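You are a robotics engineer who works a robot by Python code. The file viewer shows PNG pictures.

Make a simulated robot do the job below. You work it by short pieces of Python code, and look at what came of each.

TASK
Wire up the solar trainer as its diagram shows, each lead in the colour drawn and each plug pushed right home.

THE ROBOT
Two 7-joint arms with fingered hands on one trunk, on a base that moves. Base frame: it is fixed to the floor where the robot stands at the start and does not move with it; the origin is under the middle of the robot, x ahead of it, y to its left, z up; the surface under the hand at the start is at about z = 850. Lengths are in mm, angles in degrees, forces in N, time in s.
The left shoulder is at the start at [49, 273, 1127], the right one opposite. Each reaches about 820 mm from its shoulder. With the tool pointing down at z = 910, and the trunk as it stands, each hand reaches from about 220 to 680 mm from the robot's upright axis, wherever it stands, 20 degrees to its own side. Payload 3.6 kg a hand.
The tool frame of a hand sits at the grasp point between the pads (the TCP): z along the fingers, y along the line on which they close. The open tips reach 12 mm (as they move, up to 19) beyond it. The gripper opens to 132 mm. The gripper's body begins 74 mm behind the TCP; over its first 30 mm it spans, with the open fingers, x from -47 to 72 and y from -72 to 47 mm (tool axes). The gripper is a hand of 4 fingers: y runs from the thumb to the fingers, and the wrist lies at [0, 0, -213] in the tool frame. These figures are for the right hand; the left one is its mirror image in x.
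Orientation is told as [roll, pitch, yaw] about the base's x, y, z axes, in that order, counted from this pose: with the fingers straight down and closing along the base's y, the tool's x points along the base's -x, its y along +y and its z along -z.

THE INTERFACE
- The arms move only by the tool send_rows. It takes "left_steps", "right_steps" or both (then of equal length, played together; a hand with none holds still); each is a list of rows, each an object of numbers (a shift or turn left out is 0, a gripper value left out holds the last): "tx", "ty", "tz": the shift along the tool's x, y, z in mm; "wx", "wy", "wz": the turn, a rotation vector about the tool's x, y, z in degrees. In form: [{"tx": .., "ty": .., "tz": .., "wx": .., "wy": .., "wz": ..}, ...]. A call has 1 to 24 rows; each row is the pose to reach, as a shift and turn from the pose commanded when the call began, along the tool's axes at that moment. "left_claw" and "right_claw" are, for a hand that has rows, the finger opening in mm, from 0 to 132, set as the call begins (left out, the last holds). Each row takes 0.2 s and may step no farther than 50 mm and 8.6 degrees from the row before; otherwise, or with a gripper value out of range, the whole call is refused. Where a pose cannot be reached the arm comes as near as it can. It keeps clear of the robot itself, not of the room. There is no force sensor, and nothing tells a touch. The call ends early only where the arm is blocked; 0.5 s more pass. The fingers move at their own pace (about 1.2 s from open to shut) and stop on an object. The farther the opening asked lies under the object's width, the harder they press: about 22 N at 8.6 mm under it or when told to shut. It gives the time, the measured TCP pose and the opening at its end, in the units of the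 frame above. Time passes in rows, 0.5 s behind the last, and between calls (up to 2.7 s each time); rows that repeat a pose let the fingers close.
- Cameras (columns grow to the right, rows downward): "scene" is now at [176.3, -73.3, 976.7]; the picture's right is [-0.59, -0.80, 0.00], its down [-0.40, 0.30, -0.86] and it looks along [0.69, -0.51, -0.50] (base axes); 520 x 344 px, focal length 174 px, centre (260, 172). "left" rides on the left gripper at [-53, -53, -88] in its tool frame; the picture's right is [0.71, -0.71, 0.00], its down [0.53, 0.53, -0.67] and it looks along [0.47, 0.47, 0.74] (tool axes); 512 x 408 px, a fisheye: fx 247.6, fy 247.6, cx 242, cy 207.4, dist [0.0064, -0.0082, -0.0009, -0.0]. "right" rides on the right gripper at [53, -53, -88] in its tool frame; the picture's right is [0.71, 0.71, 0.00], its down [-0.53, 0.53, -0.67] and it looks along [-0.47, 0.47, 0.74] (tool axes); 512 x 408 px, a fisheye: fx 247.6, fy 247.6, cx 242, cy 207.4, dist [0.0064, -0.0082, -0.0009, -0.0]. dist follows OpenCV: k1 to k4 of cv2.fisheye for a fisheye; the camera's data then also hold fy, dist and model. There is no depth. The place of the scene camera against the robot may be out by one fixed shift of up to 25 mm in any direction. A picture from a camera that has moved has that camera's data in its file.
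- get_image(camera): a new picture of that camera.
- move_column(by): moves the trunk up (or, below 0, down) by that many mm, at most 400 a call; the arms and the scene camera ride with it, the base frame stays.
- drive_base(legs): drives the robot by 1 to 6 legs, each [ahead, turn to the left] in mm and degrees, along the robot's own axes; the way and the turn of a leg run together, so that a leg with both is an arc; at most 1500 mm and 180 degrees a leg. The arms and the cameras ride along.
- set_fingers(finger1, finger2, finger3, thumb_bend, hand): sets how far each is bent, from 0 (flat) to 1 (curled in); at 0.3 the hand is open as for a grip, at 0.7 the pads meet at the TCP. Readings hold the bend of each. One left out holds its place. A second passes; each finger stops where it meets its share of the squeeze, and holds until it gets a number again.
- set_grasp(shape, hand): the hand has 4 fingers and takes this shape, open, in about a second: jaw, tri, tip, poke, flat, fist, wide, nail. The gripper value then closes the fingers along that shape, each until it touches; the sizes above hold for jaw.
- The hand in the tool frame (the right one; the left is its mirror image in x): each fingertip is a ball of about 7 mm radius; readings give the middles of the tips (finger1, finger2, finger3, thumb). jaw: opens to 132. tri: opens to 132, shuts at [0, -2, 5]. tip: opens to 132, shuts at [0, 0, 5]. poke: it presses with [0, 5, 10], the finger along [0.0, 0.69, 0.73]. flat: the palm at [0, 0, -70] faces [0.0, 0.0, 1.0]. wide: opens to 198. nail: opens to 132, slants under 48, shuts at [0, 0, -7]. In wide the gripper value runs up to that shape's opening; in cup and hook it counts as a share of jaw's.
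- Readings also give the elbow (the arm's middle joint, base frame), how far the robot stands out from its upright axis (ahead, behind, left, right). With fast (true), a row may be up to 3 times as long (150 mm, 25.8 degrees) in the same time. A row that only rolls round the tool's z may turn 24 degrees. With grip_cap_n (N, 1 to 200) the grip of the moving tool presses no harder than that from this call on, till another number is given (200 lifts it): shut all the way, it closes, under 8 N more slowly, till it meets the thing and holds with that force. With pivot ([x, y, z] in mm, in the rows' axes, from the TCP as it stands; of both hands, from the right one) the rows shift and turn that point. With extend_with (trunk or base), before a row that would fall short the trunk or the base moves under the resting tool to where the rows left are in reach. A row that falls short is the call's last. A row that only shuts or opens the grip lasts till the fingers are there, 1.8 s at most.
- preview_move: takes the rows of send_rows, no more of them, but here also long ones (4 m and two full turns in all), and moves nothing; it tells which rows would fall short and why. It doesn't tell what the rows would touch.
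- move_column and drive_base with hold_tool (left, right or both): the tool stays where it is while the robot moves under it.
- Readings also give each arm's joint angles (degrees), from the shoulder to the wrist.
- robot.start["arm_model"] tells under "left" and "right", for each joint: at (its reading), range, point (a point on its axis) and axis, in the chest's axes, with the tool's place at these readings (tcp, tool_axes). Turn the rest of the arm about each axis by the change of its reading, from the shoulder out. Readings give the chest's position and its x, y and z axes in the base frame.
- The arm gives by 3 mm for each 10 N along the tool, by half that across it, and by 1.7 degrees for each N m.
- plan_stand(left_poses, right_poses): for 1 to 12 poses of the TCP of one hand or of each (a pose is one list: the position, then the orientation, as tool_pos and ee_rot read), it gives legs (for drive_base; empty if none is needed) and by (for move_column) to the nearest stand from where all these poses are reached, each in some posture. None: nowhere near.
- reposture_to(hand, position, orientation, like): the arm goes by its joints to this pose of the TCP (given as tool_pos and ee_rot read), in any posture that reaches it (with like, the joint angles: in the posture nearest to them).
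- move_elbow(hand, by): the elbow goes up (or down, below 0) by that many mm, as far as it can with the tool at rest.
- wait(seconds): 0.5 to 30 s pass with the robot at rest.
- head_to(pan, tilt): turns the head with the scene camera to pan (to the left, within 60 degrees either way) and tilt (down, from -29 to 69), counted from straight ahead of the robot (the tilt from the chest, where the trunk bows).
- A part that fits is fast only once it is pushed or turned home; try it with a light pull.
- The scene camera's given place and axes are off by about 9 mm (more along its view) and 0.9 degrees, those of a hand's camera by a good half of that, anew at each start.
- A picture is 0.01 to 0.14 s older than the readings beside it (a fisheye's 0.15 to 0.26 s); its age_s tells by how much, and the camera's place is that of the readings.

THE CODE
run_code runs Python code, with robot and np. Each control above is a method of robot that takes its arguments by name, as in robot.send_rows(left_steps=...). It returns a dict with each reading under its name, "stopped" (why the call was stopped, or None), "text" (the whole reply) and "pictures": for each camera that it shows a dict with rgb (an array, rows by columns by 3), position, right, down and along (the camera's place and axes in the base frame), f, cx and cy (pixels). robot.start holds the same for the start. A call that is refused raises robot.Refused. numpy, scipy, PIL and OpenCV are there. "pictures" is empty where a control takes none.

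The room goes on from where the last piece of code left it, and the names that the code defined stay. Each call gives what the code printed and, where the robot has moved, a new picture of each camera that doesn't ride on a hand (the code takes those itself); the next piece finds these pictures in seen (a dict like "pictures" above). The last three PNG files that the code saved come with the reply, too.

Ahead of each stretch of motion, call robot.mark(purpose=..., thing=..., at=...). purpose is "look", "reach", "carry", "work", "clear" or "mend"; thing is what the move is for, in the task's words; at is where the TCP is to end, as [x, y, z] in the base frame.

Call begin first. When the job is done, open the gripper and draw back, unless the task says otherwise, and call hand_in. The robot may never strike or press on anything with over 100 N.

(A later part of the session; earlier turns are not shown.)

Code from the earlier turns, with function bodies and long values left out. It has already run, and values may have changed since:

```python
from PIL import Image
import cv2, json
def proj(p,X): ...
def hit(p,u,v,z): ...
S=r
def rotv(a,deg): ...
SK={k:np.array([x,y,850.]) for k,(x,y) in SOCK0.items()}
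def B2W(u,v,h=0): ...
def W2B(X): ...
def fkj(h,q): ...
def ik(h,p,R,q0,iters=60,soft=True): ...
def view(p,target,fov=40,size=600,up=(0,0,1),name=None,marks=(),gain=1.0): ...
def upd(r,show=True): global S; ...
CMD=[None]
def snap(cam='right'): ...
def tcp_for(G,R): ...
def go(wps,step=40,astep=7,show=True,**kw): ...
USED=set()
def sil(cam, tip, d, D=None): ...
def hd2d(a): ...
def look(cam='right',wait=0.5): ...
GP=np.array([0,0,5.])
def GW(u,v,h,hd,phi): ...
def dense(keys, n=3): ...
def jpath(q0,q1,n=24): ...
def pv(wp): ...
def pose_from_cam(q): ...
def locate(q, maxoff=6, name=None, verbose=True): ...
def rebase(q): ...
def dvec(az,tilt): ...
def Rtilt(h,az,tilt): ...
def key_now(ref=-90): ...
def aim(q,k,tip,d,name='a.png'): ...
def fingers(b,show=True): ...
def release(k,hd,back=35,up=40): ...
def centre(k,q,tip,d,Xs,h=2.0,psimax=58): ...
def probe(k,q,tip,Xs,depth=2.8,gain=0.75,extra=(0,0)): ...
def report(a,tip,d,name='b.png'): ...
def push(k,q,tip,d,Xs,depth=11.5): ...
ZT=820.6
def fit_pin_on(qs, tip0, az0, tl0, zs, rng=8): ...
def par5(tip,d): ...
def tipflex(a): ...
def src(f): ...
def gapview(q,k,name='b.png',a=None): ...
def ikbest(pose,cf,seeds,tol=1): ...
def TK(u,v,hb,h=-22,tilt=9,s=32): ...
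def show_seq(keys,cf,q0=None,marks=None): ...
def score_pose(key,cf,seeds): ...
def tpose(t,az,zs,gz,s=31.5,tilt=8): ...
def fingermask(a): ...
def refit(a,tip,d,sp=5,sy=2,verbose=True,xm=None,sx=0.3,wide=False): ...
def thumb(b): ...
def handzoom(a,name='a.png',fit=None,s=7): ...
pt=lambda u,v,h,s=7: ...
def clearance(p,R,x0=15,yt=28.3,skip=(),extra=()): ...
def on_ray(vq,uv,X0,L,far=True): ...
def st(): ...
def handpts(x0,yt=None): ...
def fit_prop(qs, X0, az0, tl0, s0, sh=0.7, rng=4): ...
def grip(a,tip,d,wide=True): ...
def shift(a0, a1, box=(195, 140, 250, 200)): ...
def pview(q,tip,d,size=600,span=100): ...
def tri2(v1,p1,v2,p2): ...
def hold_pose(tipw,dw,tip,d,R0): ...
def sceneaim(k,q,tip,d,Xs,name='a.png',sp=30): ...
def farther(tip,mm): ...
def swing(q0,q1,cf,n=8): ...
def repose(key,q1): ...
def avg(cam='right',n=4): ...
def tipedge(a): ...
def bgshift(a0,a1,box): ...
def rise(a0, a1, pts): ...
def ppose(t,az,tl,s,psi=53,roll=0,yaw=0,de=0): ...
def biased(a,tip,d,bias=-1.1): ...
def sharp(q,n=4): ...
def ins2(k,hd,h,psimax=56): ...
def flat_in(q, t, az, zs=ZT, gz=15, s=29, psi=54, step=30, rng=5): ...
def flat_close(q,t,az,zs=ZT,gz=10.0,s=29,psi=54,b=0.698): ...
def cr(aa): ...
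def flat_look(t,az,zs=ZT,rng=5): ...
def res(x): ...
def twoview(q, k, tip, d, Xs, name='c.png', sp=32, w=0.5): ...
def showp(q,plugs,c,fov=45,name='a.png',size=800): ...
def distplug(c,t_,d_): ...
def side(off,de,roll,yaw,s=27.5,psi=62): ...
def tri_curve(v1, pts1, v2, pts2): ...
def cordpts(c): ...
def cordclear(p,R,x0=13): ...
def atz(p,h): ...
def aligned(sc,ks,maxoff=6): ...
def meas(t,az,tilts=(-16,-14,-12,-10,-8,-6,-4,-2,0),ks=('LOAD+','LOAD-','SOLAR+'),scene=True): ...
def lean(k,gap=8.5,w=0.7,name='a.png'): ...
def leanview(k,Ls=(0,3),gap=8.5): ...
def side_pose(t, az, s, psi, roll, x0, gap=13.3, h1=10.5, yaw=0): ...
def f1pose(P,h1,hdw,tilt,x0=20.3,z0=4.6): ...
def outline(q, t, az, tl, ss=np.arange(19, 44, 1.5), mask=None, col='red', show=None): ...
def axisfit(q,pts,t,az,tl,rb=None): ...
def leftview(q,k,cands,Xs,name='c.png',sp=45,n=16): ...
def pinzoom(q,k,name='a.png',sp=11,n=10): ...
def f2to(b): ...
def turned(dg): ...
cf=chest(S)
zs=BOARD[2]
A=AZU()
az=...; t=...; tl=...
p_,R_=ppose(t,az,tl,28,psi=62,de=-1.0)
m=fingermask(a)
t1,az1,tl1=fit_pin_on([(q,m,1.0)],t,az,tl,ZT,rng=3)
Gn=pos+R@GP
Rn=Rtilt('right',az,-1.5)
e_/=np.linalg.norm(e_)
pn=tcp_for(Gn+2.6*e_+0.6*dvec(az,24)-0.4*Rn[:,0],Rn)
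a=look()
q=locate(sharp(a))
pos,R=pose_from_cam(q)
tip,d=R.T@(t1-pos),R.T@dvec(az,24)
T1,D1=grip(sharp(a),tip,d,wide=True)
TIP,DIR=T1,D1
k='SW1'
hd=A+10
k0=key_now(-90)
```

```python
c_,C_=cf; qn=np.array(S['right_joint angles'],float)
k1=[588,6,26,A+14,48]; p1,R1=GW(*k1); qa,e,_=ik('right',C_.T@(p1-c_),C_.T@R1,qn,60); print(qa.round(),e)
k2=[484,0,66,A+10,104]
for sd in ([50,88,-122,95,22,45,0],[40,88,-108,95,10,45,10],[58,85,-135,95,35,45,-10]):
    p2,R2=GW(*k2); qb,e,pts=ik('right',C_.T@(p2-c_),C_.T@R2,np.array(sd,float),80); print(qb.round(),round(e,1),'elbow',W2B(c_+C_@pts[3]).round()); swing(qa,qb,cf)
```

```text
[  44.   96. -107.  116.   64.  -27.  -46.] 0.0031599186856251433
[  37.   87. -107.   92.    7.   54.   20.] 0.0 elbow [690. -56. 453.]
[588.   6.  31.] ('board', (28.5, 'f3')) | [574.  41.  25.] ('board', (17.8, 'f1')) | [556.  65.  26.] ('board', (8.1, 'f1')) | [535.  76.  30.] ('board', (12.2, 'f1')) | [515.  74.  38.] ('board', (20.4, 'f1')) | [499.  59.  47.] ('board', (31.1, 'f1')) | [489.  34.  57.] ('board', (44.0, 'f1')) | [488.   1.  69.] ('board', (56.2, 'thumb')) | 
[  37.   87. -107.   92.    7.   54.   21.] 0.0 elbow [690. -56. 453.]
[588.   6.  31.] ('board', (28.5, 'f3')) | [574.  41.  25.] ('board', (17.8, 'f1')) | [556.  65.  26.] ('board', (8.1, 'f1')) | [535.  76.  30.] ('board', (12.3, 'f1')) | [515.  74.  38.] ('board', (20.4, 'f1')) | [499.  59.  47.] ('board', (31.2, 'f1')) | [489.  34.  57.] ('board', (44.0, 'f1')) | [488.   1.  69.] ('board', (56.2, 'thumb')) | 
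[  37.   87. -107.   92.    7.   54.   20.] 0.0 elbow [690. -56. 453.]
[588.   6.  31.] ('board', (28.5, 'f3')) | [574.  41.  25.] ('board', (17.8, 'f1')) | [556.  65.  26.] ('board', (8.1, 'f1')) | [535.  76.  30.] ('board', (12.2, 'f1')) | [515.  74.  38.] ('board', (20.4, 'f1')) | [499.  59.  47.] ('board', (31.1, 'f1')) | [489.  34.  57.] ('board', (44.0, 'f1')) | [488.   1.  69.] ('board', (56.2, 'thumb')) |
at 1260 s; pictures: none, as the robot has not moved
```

```python
def GR(u,v,h,hb,tilt,side):
    R_=rotv(hd2d(A+hb),side)@Rtilt('right',A+hb,tilt); return tcp_for(B2W(u,v,h),R_),R_
for hb,tilt,side in ((10,-5,0),(10,-5,10),(10,-5,-10),(5,-5,15),(5,-5,-15),(0,-8,12),(0,-8,-12),(0,-12,16),(0,-12,-16)):
    p1,R1=GR(575,0,45,hb,tilt,side); qa,e,pts=ik('right',C_.T@(p1-c_),C_.T@R1,qn,60); print(hb,tilt,side,qa.round(),round(e,1),W2B(c_+C_@pts[3]).round())
```

```text
10 -5 0 [  45.   99. -107.  120.   66.  -27.  -44.] 0.0 [702. -82. 517.]
10 -5 10 [  40.  102. -108.  124.   30.  -20.  -14.] 0.0 [707. -95. 521.]
10 -5 -10 [  50.   96. -107.  114.   86.  -37.  -58.] 0.0 [694. -63. 507.]
5 -5 15 [  34.  102. -104.  126.    7.  -23.   12.] 0.2 [ 710. -101.  518.]
5 -5 -15 [  51.   94. -107.  111.   95.  -41.  -60.] 0.0 [689. -55. 502.]
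0 -8 12 [  36.  102. -105.  124.   17.  -18.    8.] 0.1 [ 709. -100.  521.]
0 -8 -12 [  49.   96. -107.  111.   98.  -35.  -61.] 0.0 [695. -66. 508.]
0 -12 16 [ 21. 103. -92. 123.  -6. -14.  27.] 0.1 [ 714. -113.  518.]
0 -12 -16 [  49.   95. -107.  106.  112.  -38.  -73.] 0.0 [693. -62. 503.]
at 1260 s; pictures: none, as the robot has not moved
```

```python
robot.mark(purpose='carry',thing='red lead plug to SWITCH 1',at=[float(x) for x in ins2(k,hd,14,65)[0].round()])
wp=[GR(587,7,0,13,-2,1),GR(584,4,28,8,-4,8),GR(572,0,52,5,-6,13)]
if pv(wp):
    go(wp,step=20,astep=5)
    a=look(wait=0); T1,D1=grip(sharp(a,3),TIP,DIR,wide=False); print(tipedge(a),S['right_fingertips'])
    qa=np.array(S['right_joint angles'],float); p2,R2=GW(*k2); qb,e,pts=ik('right',C_.T@(p2-c_),C_.T@R2,np.array([37,87,-107,92,7,54,20.]),80); print(qb.round()); swing(qa,qb,cf)
```

```text
preview 4 rows: every row is in reach
t 1261.8 stop None pos [149.0, -534.6, 907.7] [6.1, -12.7, -9.5] q [40.4, 103.3, -108.2, 126.1, 19.9, -20.4, 0.1] elb [15.2, -638.1, 1377.5] chest [-57.6, -53.6, 1321.1] [-57.6, -54.3, 1.4]
  meas-cmd [-0.8  0.9  0.4] [0.1 0.3 0.1]
  refit along,delta,x,psi,yaw [30.2 -1.4  0.7 72.6 -1. ] tip [  0.1 -29.2  12.7] score 48.7
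  along 30.1 offset x 0.7 dpinch -0.2 psi 73.0 tips [11.0, 0.1, 8.3] [-9.8, 0.2, 6.4] half 10.4
(251, 311) [[11.0, 0.1, 8.3], [0.3, -6.7, -10.6], [-9.8, 0.2, 6.4], [0.3, 20.3, -36.3]]
[  37.   87. -107.   92.    7.   54.   21.]
[572.   1.  60.] ('board', (45.4, 'f1')) | [554.  11.  51.] ('board', (34.6, 'f1')) | [537.  18.  46.] ('board', (30.0, 'f1')) | [522.  21.  45.] ('board', (29.2, 'f1')) | [509.  20.  47.] ('board', (32.0, 'f1')) | [499.  16.  51.] ('board', (38.1, 'f1')) | [492.   9.  59.] ('board', (47.1, 'f1')) | [488.   1.  69.] ('board', (56.2, 'thumb')) |
at 1262 s; pictures: scene, b.png
```

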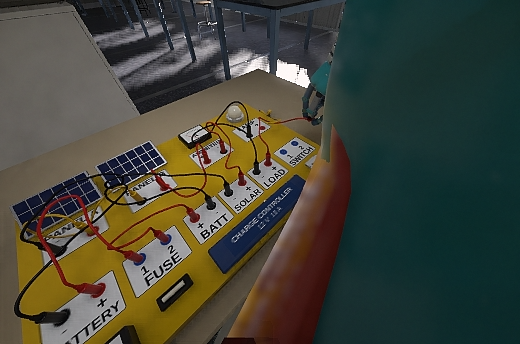

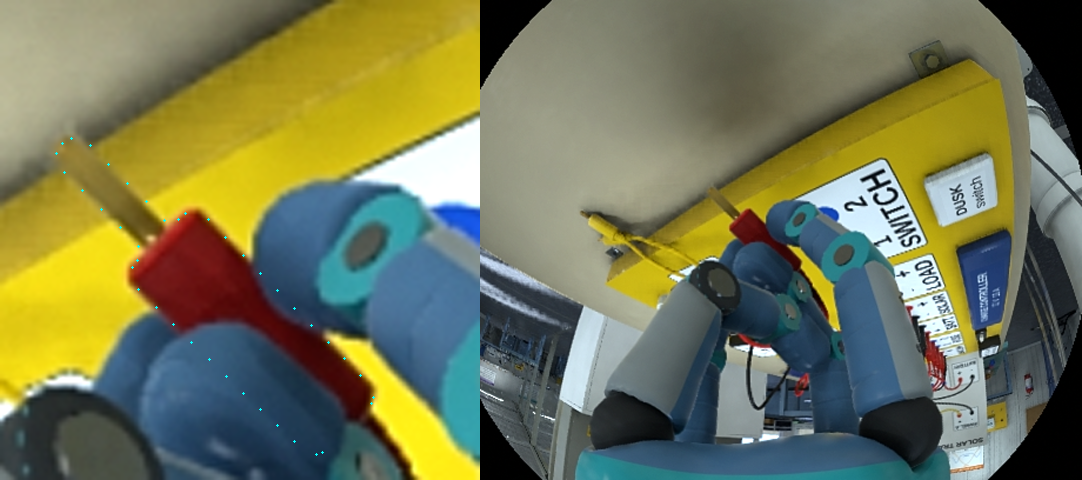

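```python
TIP=0.5*(TIP+T1); DIR=(DIR+D1)/np.linalg.norm(DIR+D1)
k2=[482,0,70,A+10,106]; repose(k2,qb)
go([ins2(k,hd,14,65)],step=20)
a=look(); q=locate(sharp(a)); T1,D1=grip(sharp(a),TIP,DIR,wide=True); Xs=aim(q,k,T1,D1,'a.png'); T2,D2=twoview(q,k,T1,D1,Xs)
```

```text
t 1264.6 stop None pos [173.3, -452.7, 922.7] [61.0, 0.0, -4.6] q [37.0, 86.5, -106.8, 90.9, 7.9, 56.2, 20.6] elb [64.7, -631.6, 1301.7] chest [-59.0, -52.5, 1322.4] [-57.6, -54.3, 1.4]
t 1265.8 stop None pos [176.3, -436.5, 896.4] [64.9, 0.8, -4.4] q [33.6, 79.3, -105.3, 84.0, 10.6, 60.0, 18.9] elb [77.0, -623.4, 1263.7] chest [-58.8, -52.6, 1322.3] [-57.6, -54.3, 1.4]
  meas-cmd [-0.8  1.2 -0. ] [-0.1 -0.1  0.1]
located by 3 sockets: shift [-0.1 -0.3 -1.7] rot [-0.01 -0.01  0.05] rms 0.04
  refit along,delta,x,psi,yaw [30.7 -1.3  0.5 71.7 -1.1] tip [ -0.  -29.6  13.4] score 46.4
  along 30.7 offset x 0.5 dpinch -0.3 psi 72.0 tips [11.0, 0.1, 8.3] [-9.8, -0.1, 6.5] half 10.4
pin - hole [ 0.57  1.54 12.69] lean [-0.3 -6.8]
  scene shifted [-4.5 -2.6  0. ]
  two views [30.8 -0.5  0.1 69.2 -2.6] pin-hole [ 2.   3.6 12.4] lean [ 1.4 -4.4]
at 1266 s; pictures: scene, b.png, a.png, c.png
```

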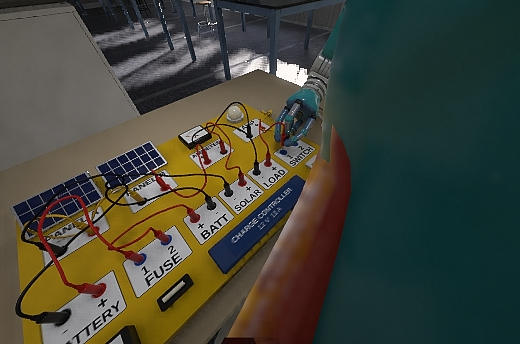

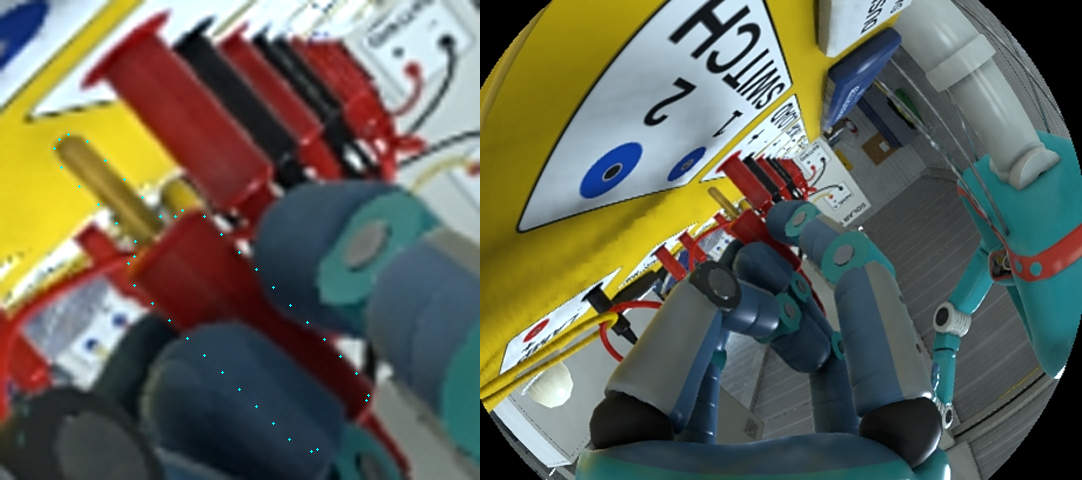

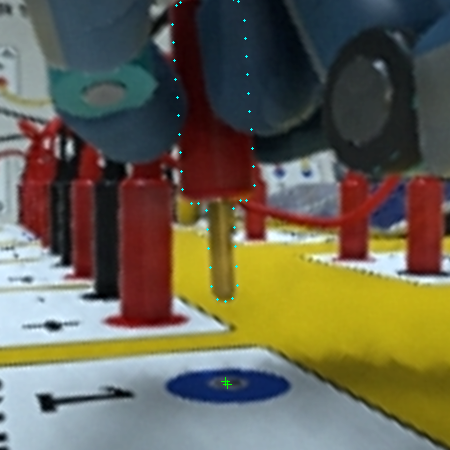

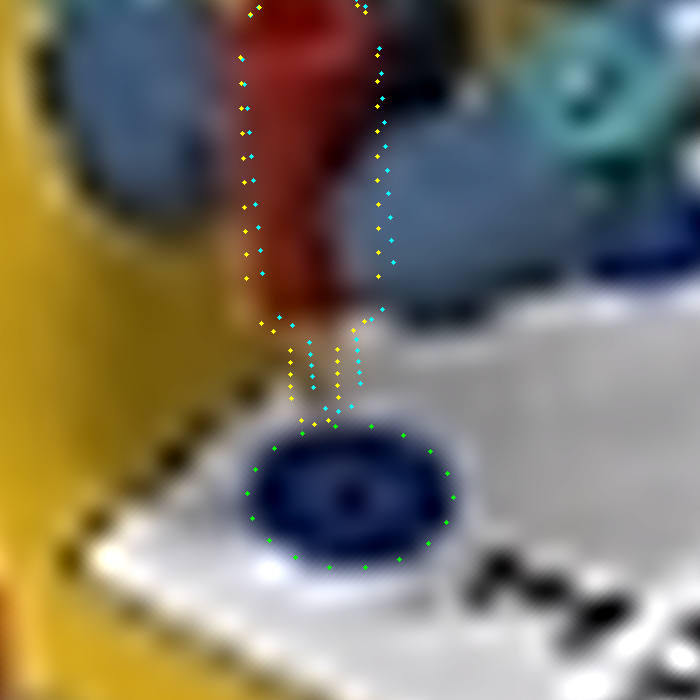

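```python
TIP=0.85*T2+0.15*T1; DIR=D2
centre(k,q,TIP,DIR,Xs,3.2,psimax=66)
a=look(); q=locate(sharp(a)); Xs=aim(q,k,TIP,DIR,'a.png')
T1,D1=grip(sharp(a,6),TIP,DIR,wide=False); T2,D2=twoview(q,k,T1,D1,Xs,sp=24); vq=pinzoom(q,k,'b.png')
```

```text
located by 3 sockets: shift [ 0.7 -0.8 -1.3] rot [0.02 0.02 0.01] rms 0.03
pin - hole [-0.11 -0.28  3.16] lean [-0.1 -2.9]
  refit along,delta,x,psi,yaw [30.3 -1.4  0.7 68.6 -2.9] tip [ -0.9 -28.7  14.8] score 53.0
  along 30.3 offset x 0.7 dpinch -0.2 psi 69.0 tips [11.0, 0.1, 8.3] [-9.8, -0.1, 6.5] half 10.4
  scene shifted [-4.5 -2.5  0. ]
  two views [30.6 -1.   0.2 68.  -3.1] pin-hole [0.3 0.2 3.3] lean [ 0.5 -1.8]
px/mm 40.0 right [ 0.84 -0.55  0.  ] cam [581.1 -36.9  21.4] Xs-SK [-0.  -0.1  0. ]
at 1268 s; pictures: scene, a.png, c.png, b.png
```

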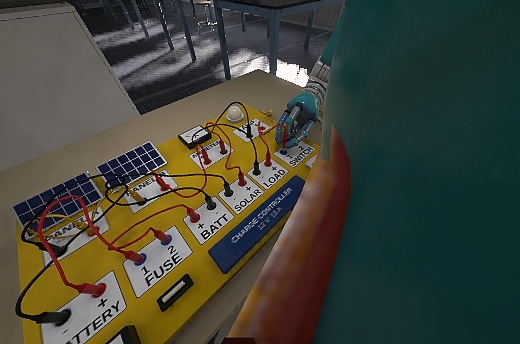

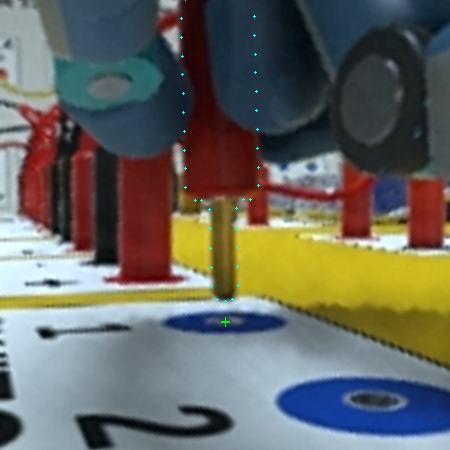

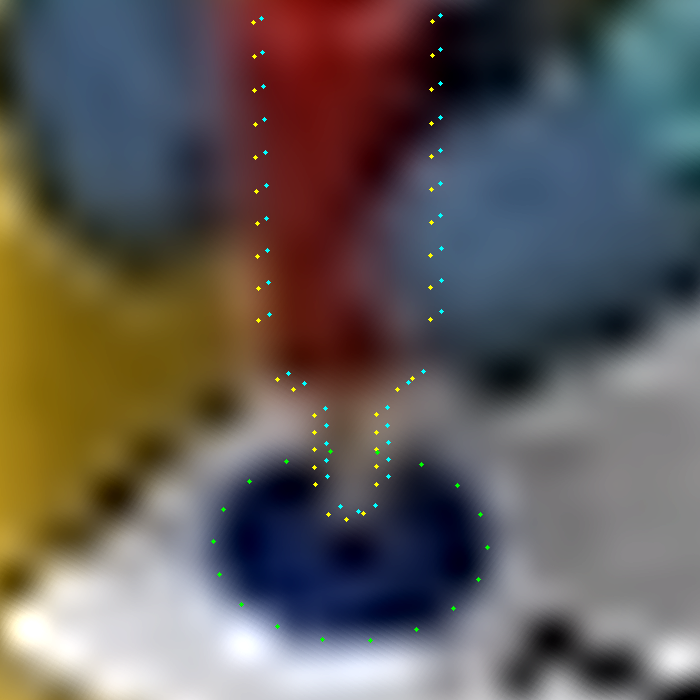

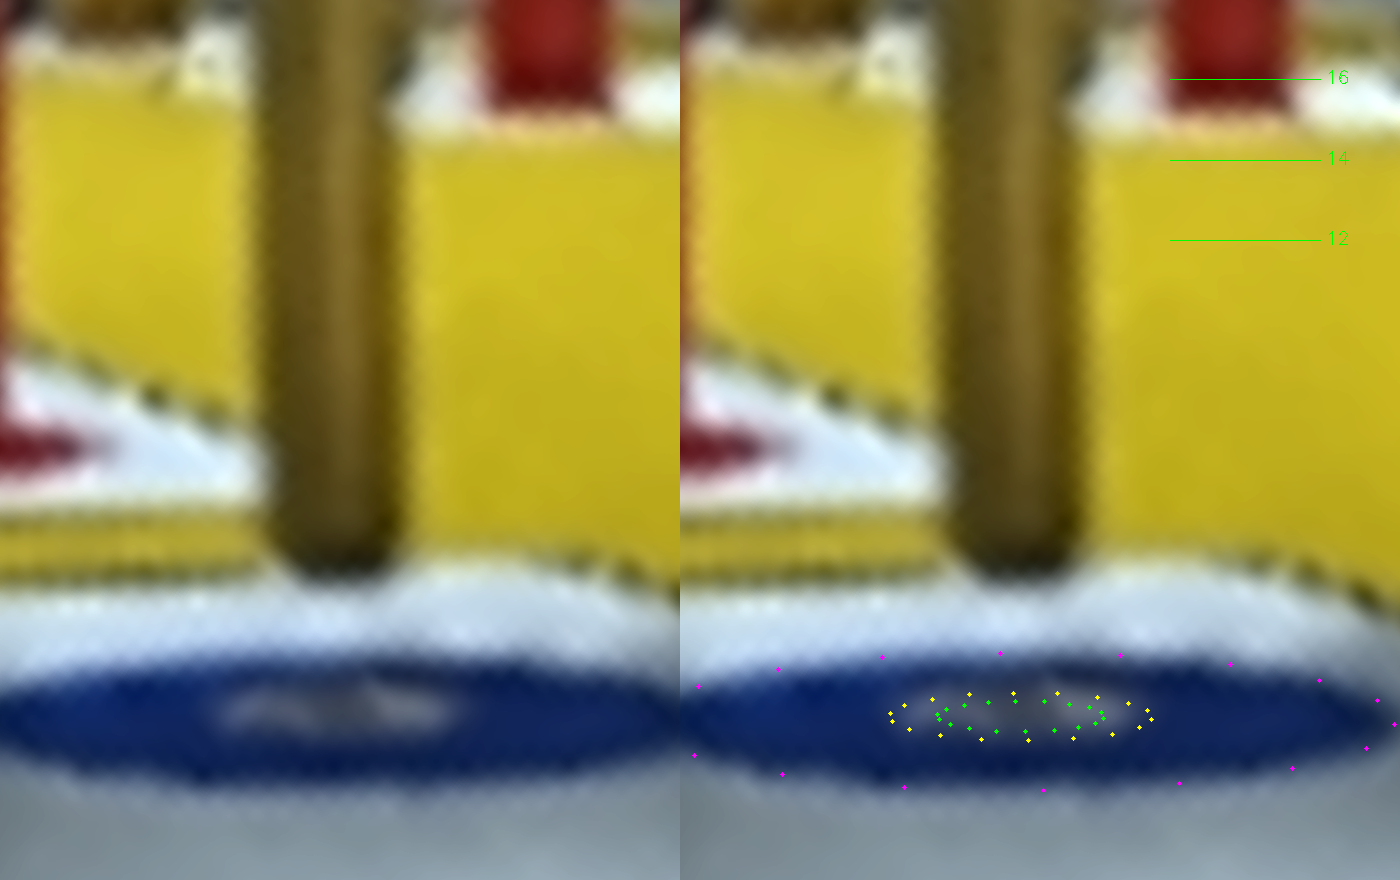

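```python
TIP=0.5*(TIP+T2); DIR=D2; d=DIR
p_,R_=CMD[0]; go([(p_-[0,0,2.4],R_)],step=2.5,show=False)
a=snap('right'); q=locate(a,verbose=False); pos,R=pose_from_cam(q); e=pos+R@TIP-Xs; print('at the mouth',e.round(2))
a,q2=probe(k,q,TIP,Xs,depth=3,gain=0.6)
vq=pinzoom(q2,k)
```

```text
at the mouth [ 0.65 -0.06  1.66]
located by 2 sockets: shift [ 0.1 -1.1 -1.6] rot [-0.07  0.02  0.03] rms 0.1
  pin - hole if rigid [-0.1 -0.7 -3.5] tips [11.0, 0.1, 8.3] [-9.8, -0.1, 6.5]
px/mm 40.0 right [ 0.84 -0.55  0.  ] cam [581.7 -37.   14.8] Xs-SK [-0.3 -0.5  0. ]
at 1270 s; pictures: scene, b.png, a.png
```

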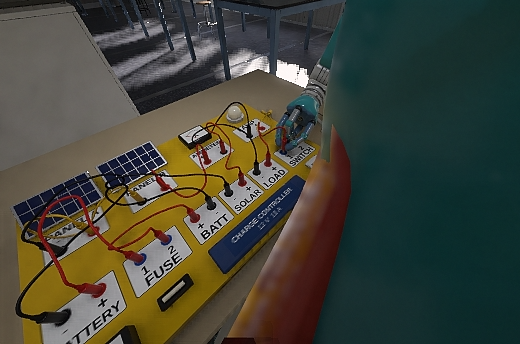

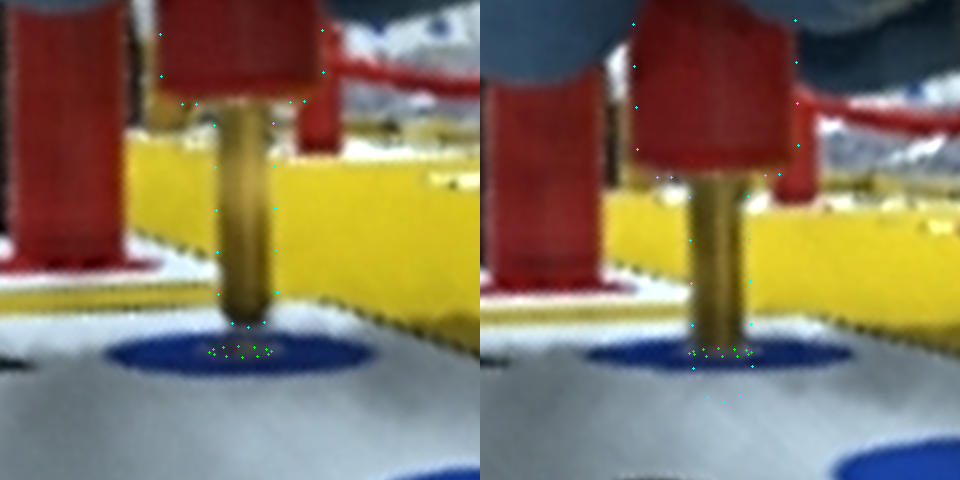

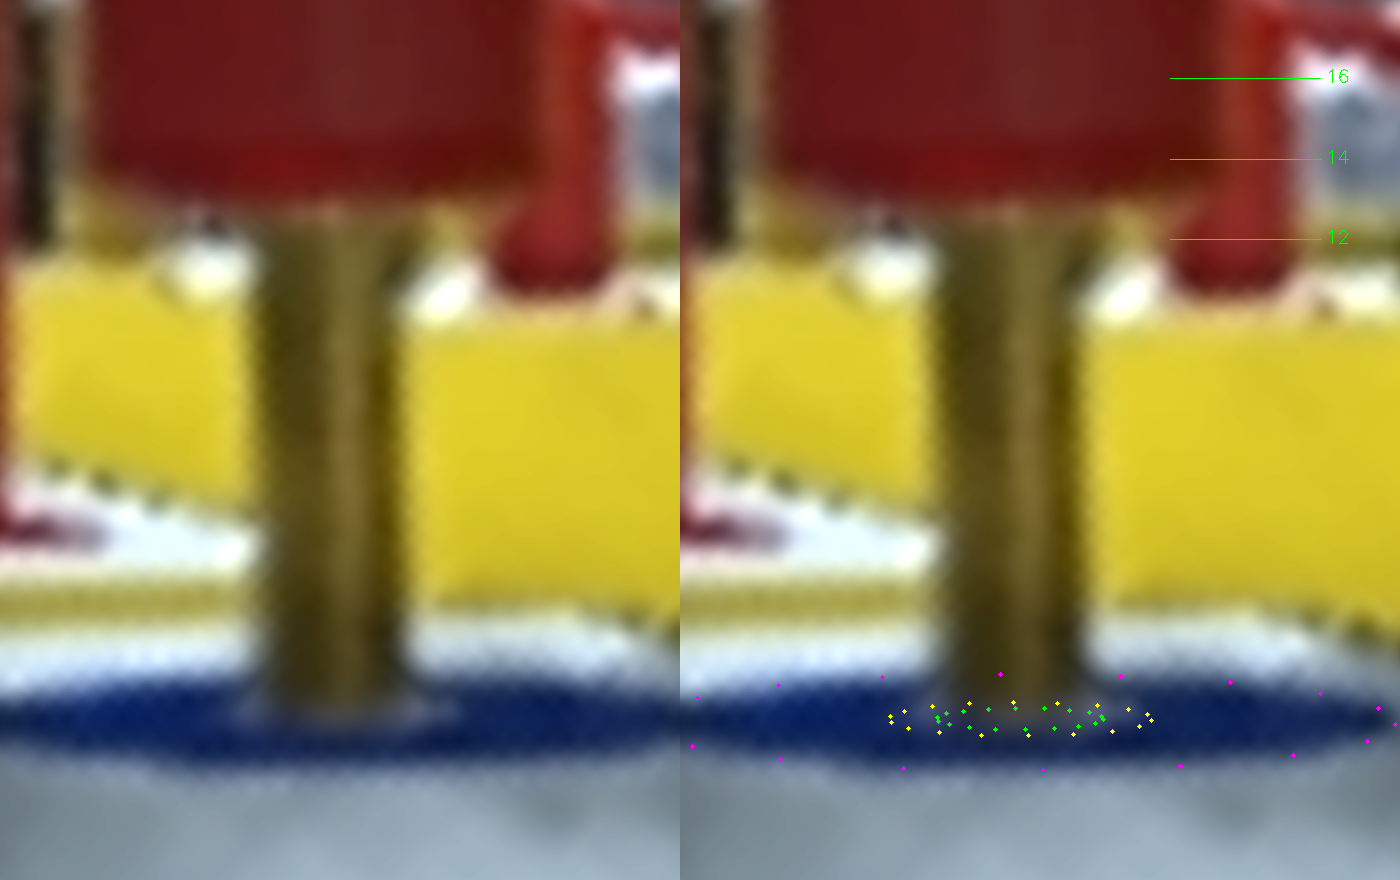

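```python
robot.mark(purpose='work',thing='plug into SWITCH 1',at=[float(x) for x in (CMD[0][0]-[0,0,4]).round()])
a,q3,dep=push(k,q2,TIP,DIR,Xs,7.8); gapview(q3,k,'b.png',a=a)
def sceneplug(k,gap,Ls=(0,3),name='a.png',los=None):
    sc=aligned(avg('scene',16),[k]); Xs=SK[k]; ims=[]
    for L in (None,)+tuple(Ls):
        cc=Xs+[0,0,25]; im,vq=view(sc,cc,2*np.degrees(np.arctan(30/np.linalg.norm(cc-sc['position']))),500,gain=1.6)
        if L is not None:
            d_=-(np.tan(np.radians(L))*los+[0,0,1.]); d_/=np.linalg.norm(d_)
            for u,v in proj(vq,sil(sc['position'],Xs+[0,0,-3]+(13-gap)*d_,d_)[0]): cv2.circle(im,(int(round(u)),int(round(v))),1,(0,255,255),-1)
        ims.append(im)
    Image.fromarray(np.hstack(ims)).save(name)
los=(Xs-q3['position']); los[2]=0; los/=np.linalg.norm(los)
sceneplug(k,10.5,los=los)
```

```text
straighten by [ 0.3 -0.3  0. ]
located by 2 sockets: shift [-0.7 -0.6 -0.8] rot [-0.    0.04  0.02] rms 0.06
  depth if rigid 6.6 tips [11.0, 0.1, 8.3] [-10.0, -0.6, 6.2] camera [581. -37.  11.]
SW1 [-4.6 -2.6  0. ]
at 1271 s; pictures: scene, b.png, a.png
```

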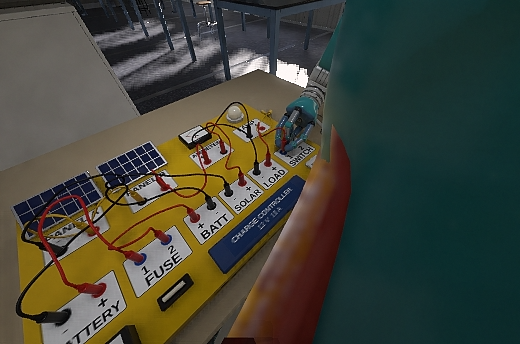

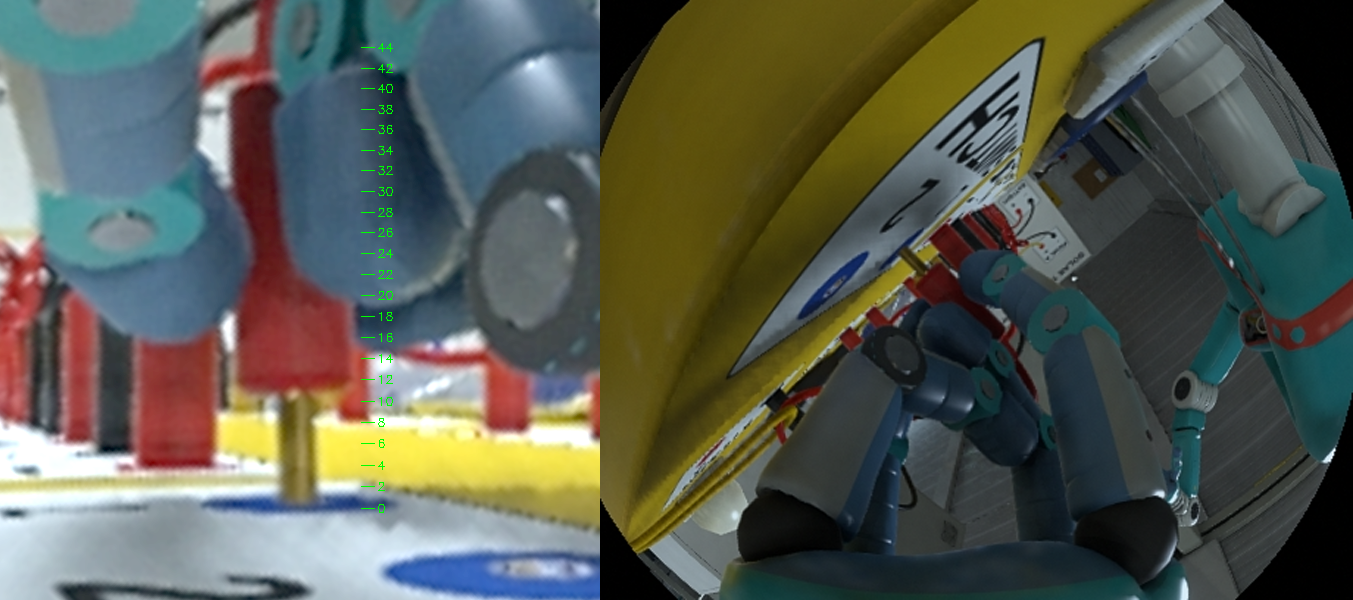

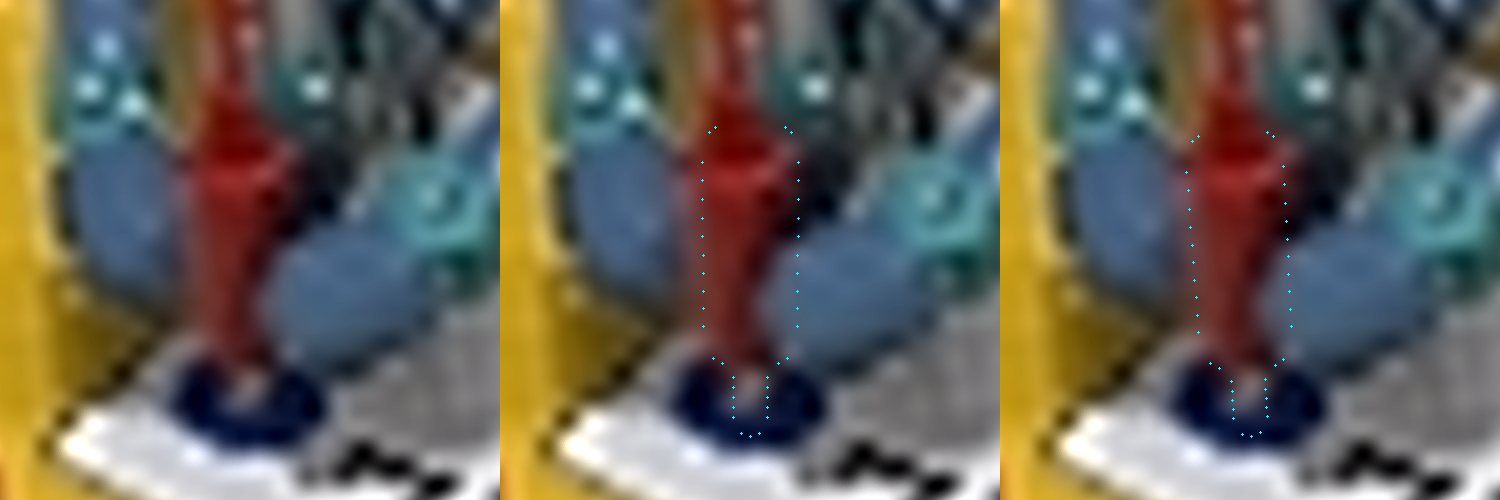

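```python
robot.mark(purpose='work',thing='press the red plug home in SWITCH 1',at=[float(x) for x in (SK[k]+[0,0,33]).round()])
p_,R_=CMD[0]; go([(p_-1.4*los+[0,0,0.3],R_)],step=3,show=False)
r=upd(robot.set_fingers(finger1=0.64,finger3=0.64,finger2=0.95,hand='right'),False); print(r['right_fingertips'])
qq=locate(snap('right'),verbose=False); rebase(qq)
R=Rtilt('right',hd,-48); ld=hd2d(hd+180); Xs=SK[k]
go([(tcp_for(Xs+[0,0,48.6]+1.0*ld,R),R)],step=14,show=False)
a=look(); q=locate(sharp(a)); pos,Rr=pose_from_cam(q); print('G',W2B(pos+Rr@GP).round(1)); gapview(q,k,'b.png',a=a); sceneplug(k,10.5,los=los)
```

```text
[[15.8, 0.3, 6.2], [-0.1, -6.6, -18.6], [-15.7, -0.1, 5.6], [-0.3, 22.2, -37.0]]
located by 3 sockets: shift [-0.8 -1.  -0.9] rot [0.03 0.01 0.04] rms 0.05
G [ 4.707e+02 -3.000e-01  4.730e+01]
SW1 [-4.6 -2.3  0. ]
at 1275 s; pictures: scene, b.png, a.png
```

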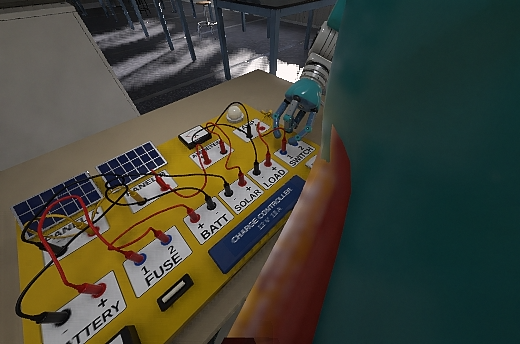

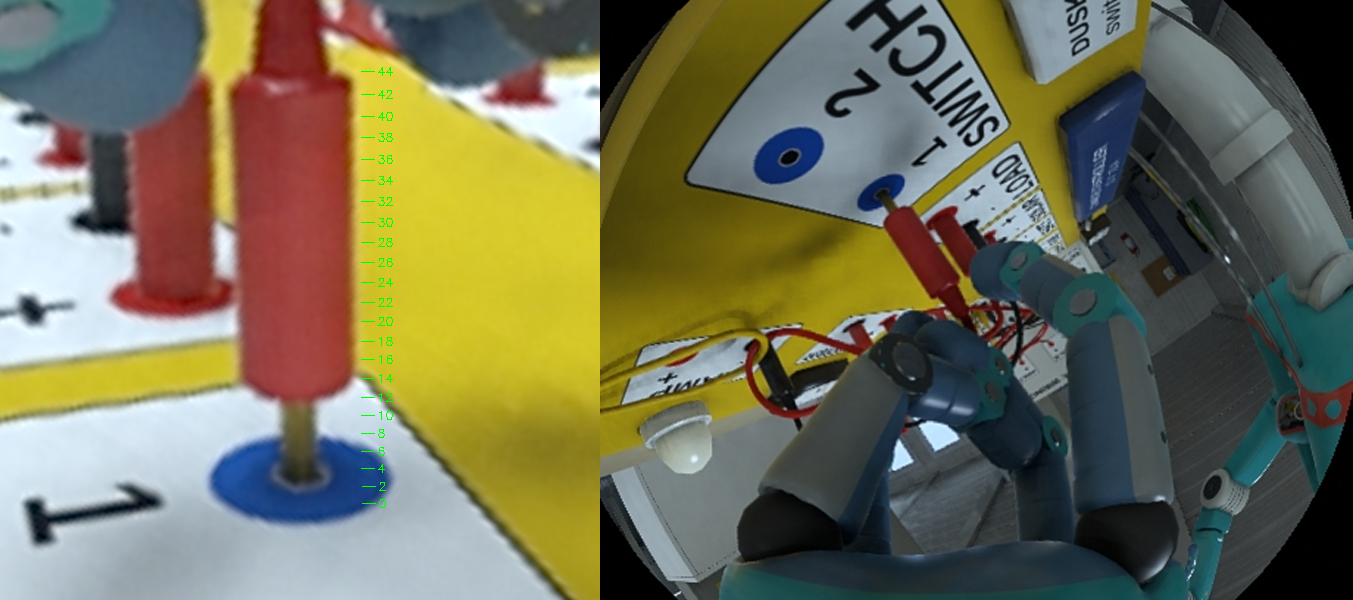

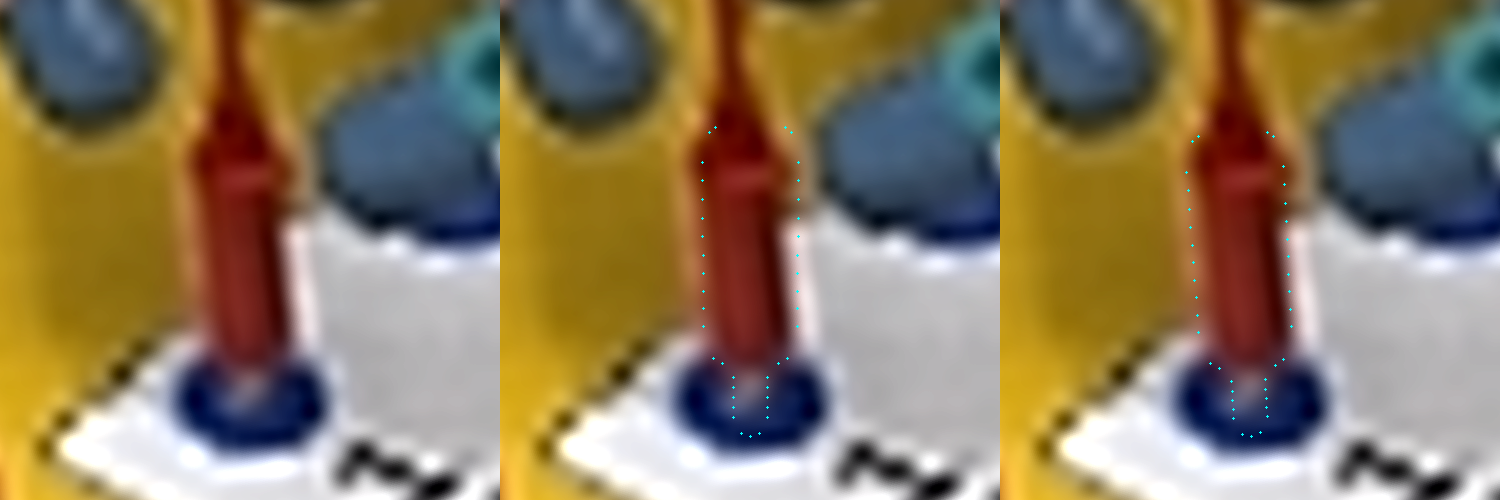

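```python
rebase(q); rt=np.cross(los,[0,0,1.])
go([(tcp_for(Xs+[0,0,49.3]+3.2*los-0.7*rt,R),R)],step=4,show=False)
fingers(0.73)
go([(tcp_for(Xs+[0,0,48.0]+0.8*ld,R),R),(tcp_for(Xs+[0,0,31.2]+1.8*ld,R),R)],step=4,show=False)
a=look(); q=locate(a); e=pose_from_cam(q)[0]-CMD[0][0]; print('  give',e.round(1),'tips',S['right_fingertips'][0],S['right_fingertips'][2]); gapview(q,k,a=a)
```

```text
tips [6.7, -0.1, 3.6] [-6.6, -0.1, 4.0]
located by 3 sockets: shift [-0.3 -0.8 -0.8] rot [ 0.04 -0.03 -0.04] rms 0.04
  give [-0.2  0.3  4.9] tips [6.7, -0.1, 3.6] [-6.6, -0.1, 4.0]
at 1279 s; pictures: scene, b.png
```

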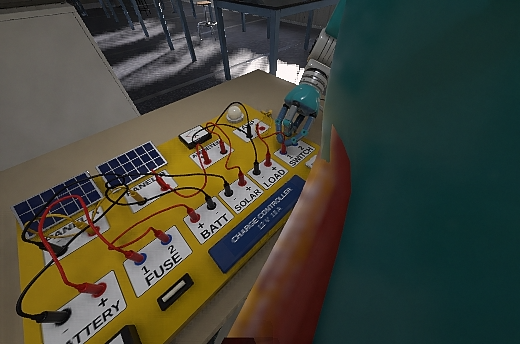

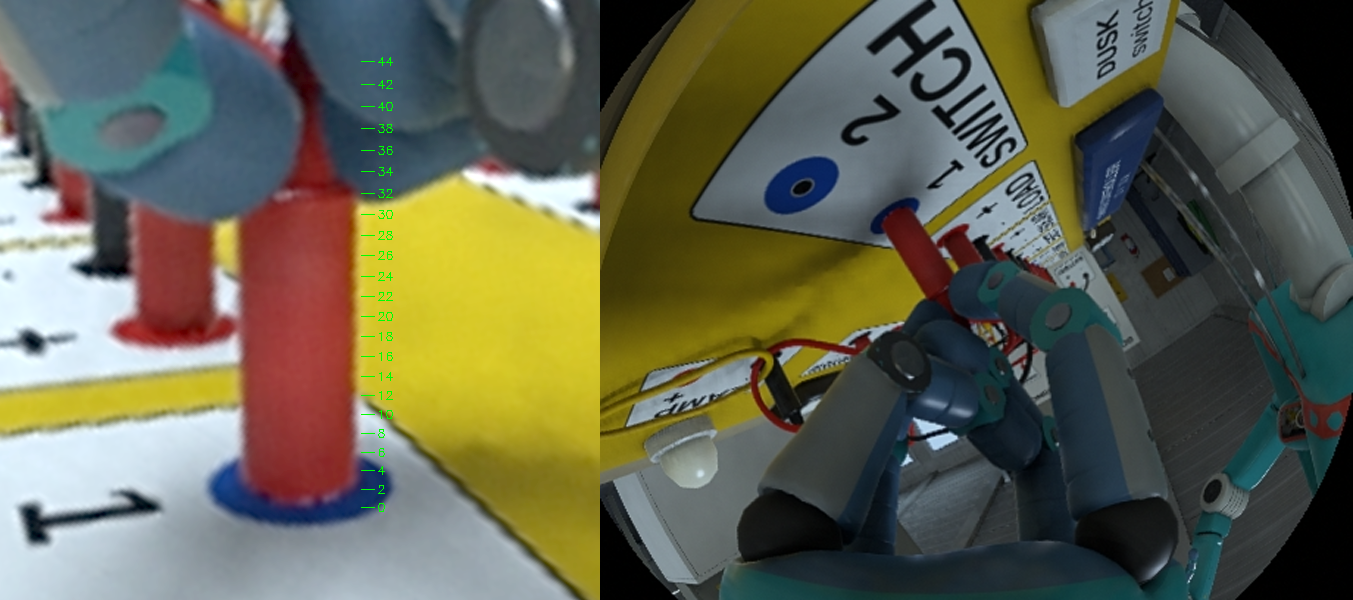

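```python
q=release(k,hd,back=50,up=50)
gapview(q,k,'a.png')
sc=aligned(avg('scene',12),['LOAD+','SW1','SW2','L-'],maxoff=8); im,vs=view(sc,B2W(540,140,0),24,900,gain=1.5,name='c.png')
Image.fromarray(cv2.resize(np.clip(sharp(q)['rgb']*1.3,0,255).astype(np.uint8),None,fx=2,fy=2,interpolation=cv2.INTER_CUBIC)).save('b.png'); print(np.round(key_now(),1),len(USED),S['right_joint angles'])
```

```text
located by 2 sockets: shift [-0.8 -0.9  0.1] rot [ 0.   -0.01 -0.03] rms 0.05
LOAD+ [-4.6 -2.7  0. ]
SW1 [-4.7 -2.4  0. ]
SW2 [-4.6 -2.2  0. ]
L- [-5.3 -2.1  0. ]
[520.4   7.5  83.5 -94.7  92.7] 18 [44.1, 95.5, -110.1, 98.4, -3.0, 45.7, 30.0]
at 1283 s; pictures: scene, a.png, c.png, b.png
```

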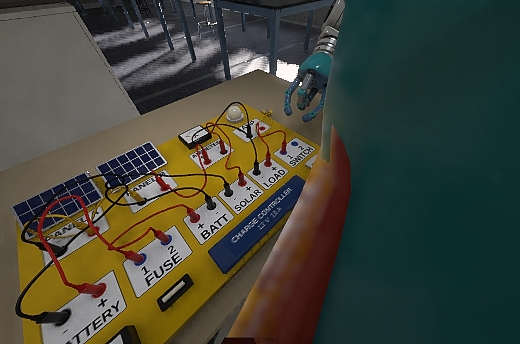

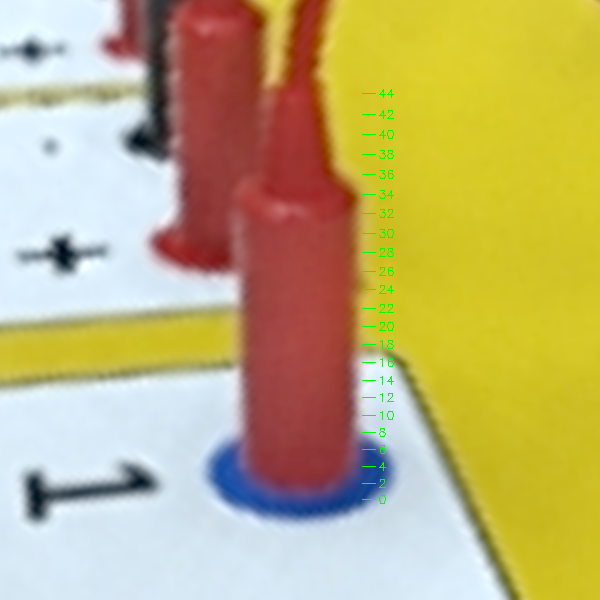

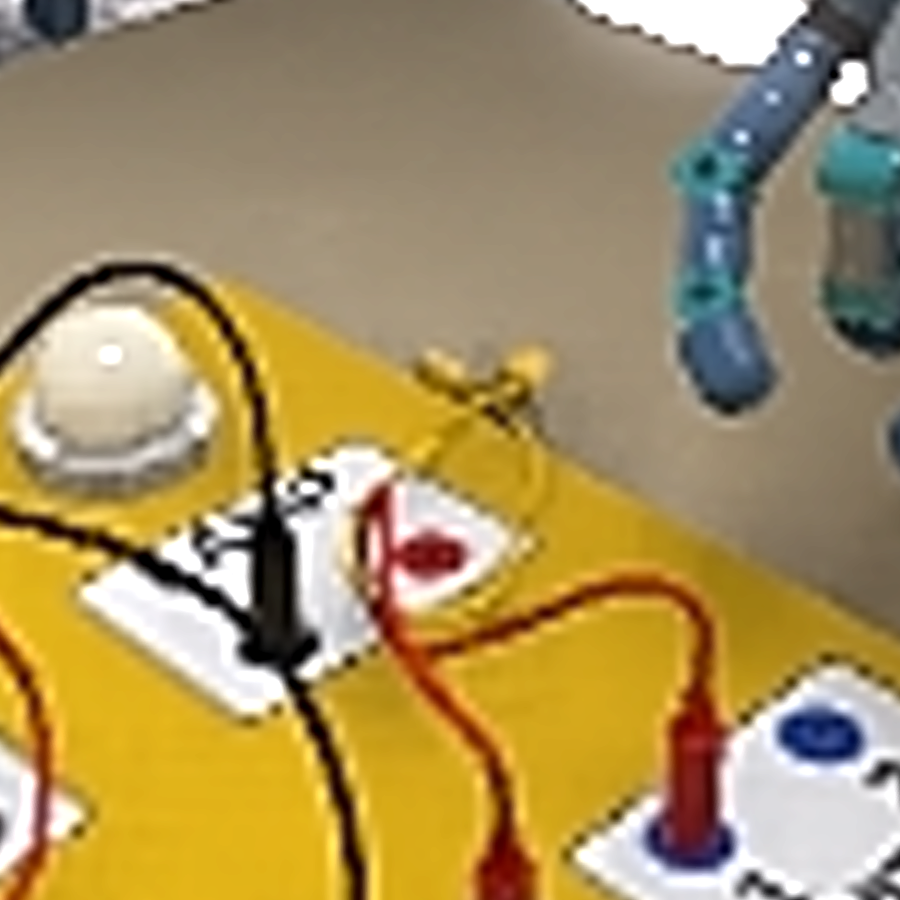

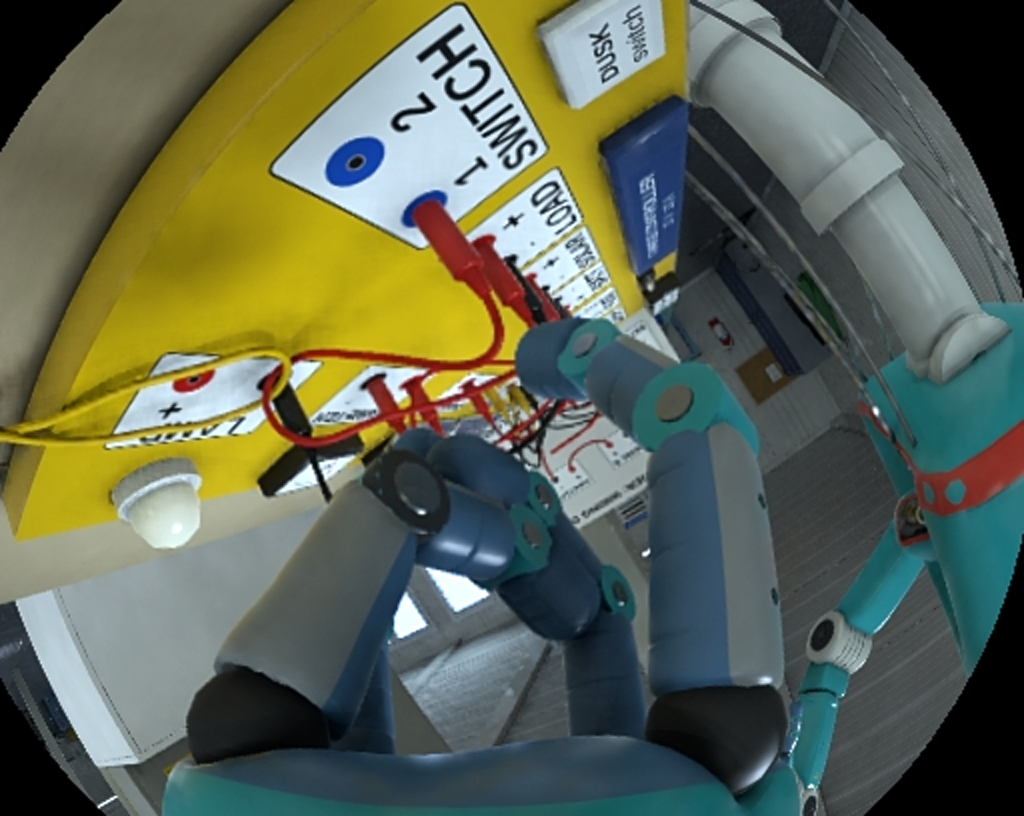

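```python
for px in ((425,362),(465,385),(540,355),(515,395),(490,405)):
    print(px,[W2B(hit(vs,*px,zs+h)).round().tolist() for h in (-24,-14,0)])
k0=key_now()
K=[k0,[560,60,92,A+18,80],[590,130,70,A+30,56],[592,158,34,A+38,42]]
wp=dense(K); show_seq(K,cf); ok=pv(wp)
print(min((clearance(*w,x0=20)[0][1][0],clearance(*w,x0=20)[0]) for w in wp),[min(cordclear(*w)[i][1] for w in wp) for i in (0,1)])
```

```text
(425, 362) [[594.0, 205.0, -24.0], [583.0, 193.0, -14.0], [567.0, 177.0, 0.0]]
(465, 385) [[593.0, 187.0, -24.0], [582.0, 176.0, -14.0], [566.0, 160.0, 0.0]]
(540, 355) [[622.0, 183.0, -24.0], [610.0, 172.0, -14.0], [593.0, 156.0, 0.0]]
(515, 395) [[600.0, 172.0, -24.0], [588.0, 162.0, -14.0], [572.0, 147.0, 0.0]]
(490, 405) [[591.0, 174.0, -24.0], [579.0, 163.0, -14.0], [564.0, 148.0, 0.0]]
    [560  60  92 -87  80] [  51   96 -107   93  -25   47   46] min|q6| 46 step 8 err 0 margin 40 elbow [693 -63 510]
    [590 130  70 -75  56] [  60   90 -108   92  -62   41   71] min|q6| 41 step 9 err 0 margin 39 elbow [674 -30 505]
    [592 158  34 -67  42] [  60   83 -110   92  -91   36   91] min|q6| 36 step 10 err 0 margin 37 elbow [657  -7 483]
  preview 10 rows: every row is in reach
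(32.6, ('board', (32.6, 'f3'))) [143.9, 99.0]
at 1283 s; pictures: scene
```

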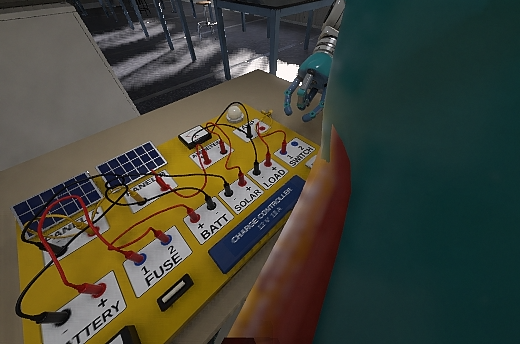

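```python
robot.mark(purpose='reach',thing='yellow lead, first plug (for LAMP +)',at=[float(x) for x in B2W(597,165,-15).round()])
K=[k0,[560,60,92,A+18,80],[592,125,70,A+30,58]]
go(dense(K)); a1=look(); q1=locate(sharp(a1))
im,v1=view(q1,B2W(580,165,-15),50,900,gain=1.5,name='a.png')
K=[key_now(),[596,145,52,A+36,48],[596,155,30,A+40,42]]
go(dense(K)); a=look(); q=locate(sharp(a))
im,v2=view(q,B2W(580,165,-15),60,900,gain=1.5,name='b.png')
```

```text
t 1284.8 stop None pos [268.7, -587.6, 924.6] [12.9, -0.2, 15.6] q [66.9, 88.8, -118.0, 89.7, -53.4, 40.0, 63.6] elb [105.1, -621.0, 1360.8] chest [-57.7, -52.7, 1321.0] [-57.7, -54.3, 1.4]
  meas-cmd [ 1.5 -0.5 -0.7] [-0.  -0.2  0.2]
located by 2 sockets: shift [ 0.2 -1.1 -0.3] rot [ 0.05 -0.03  0.01] rms 0.06
t 1286.6 stop None pos [297.0, -596.1, 885.4] [-3.0, -0.2, 25.4] q [69.5, 81.4, -123.8, 91.8, -85.4, 30.3, 87.3] elb [136.5, -602.8, 1344.8] chest [-57.9, -53.6, 1317.6] [-57.7, -54.3, 1.4]
  meas-cmd [ 2.2  1.1 -0.1] [ 0.1 -0.2  0. ]
located by 2 sockets: shift [-0.  -0.2 -0.1] rot [-0.   -0.01 -0.07] rms 0.06
at 1287 s; pictures: scene, a.png, b.png
```

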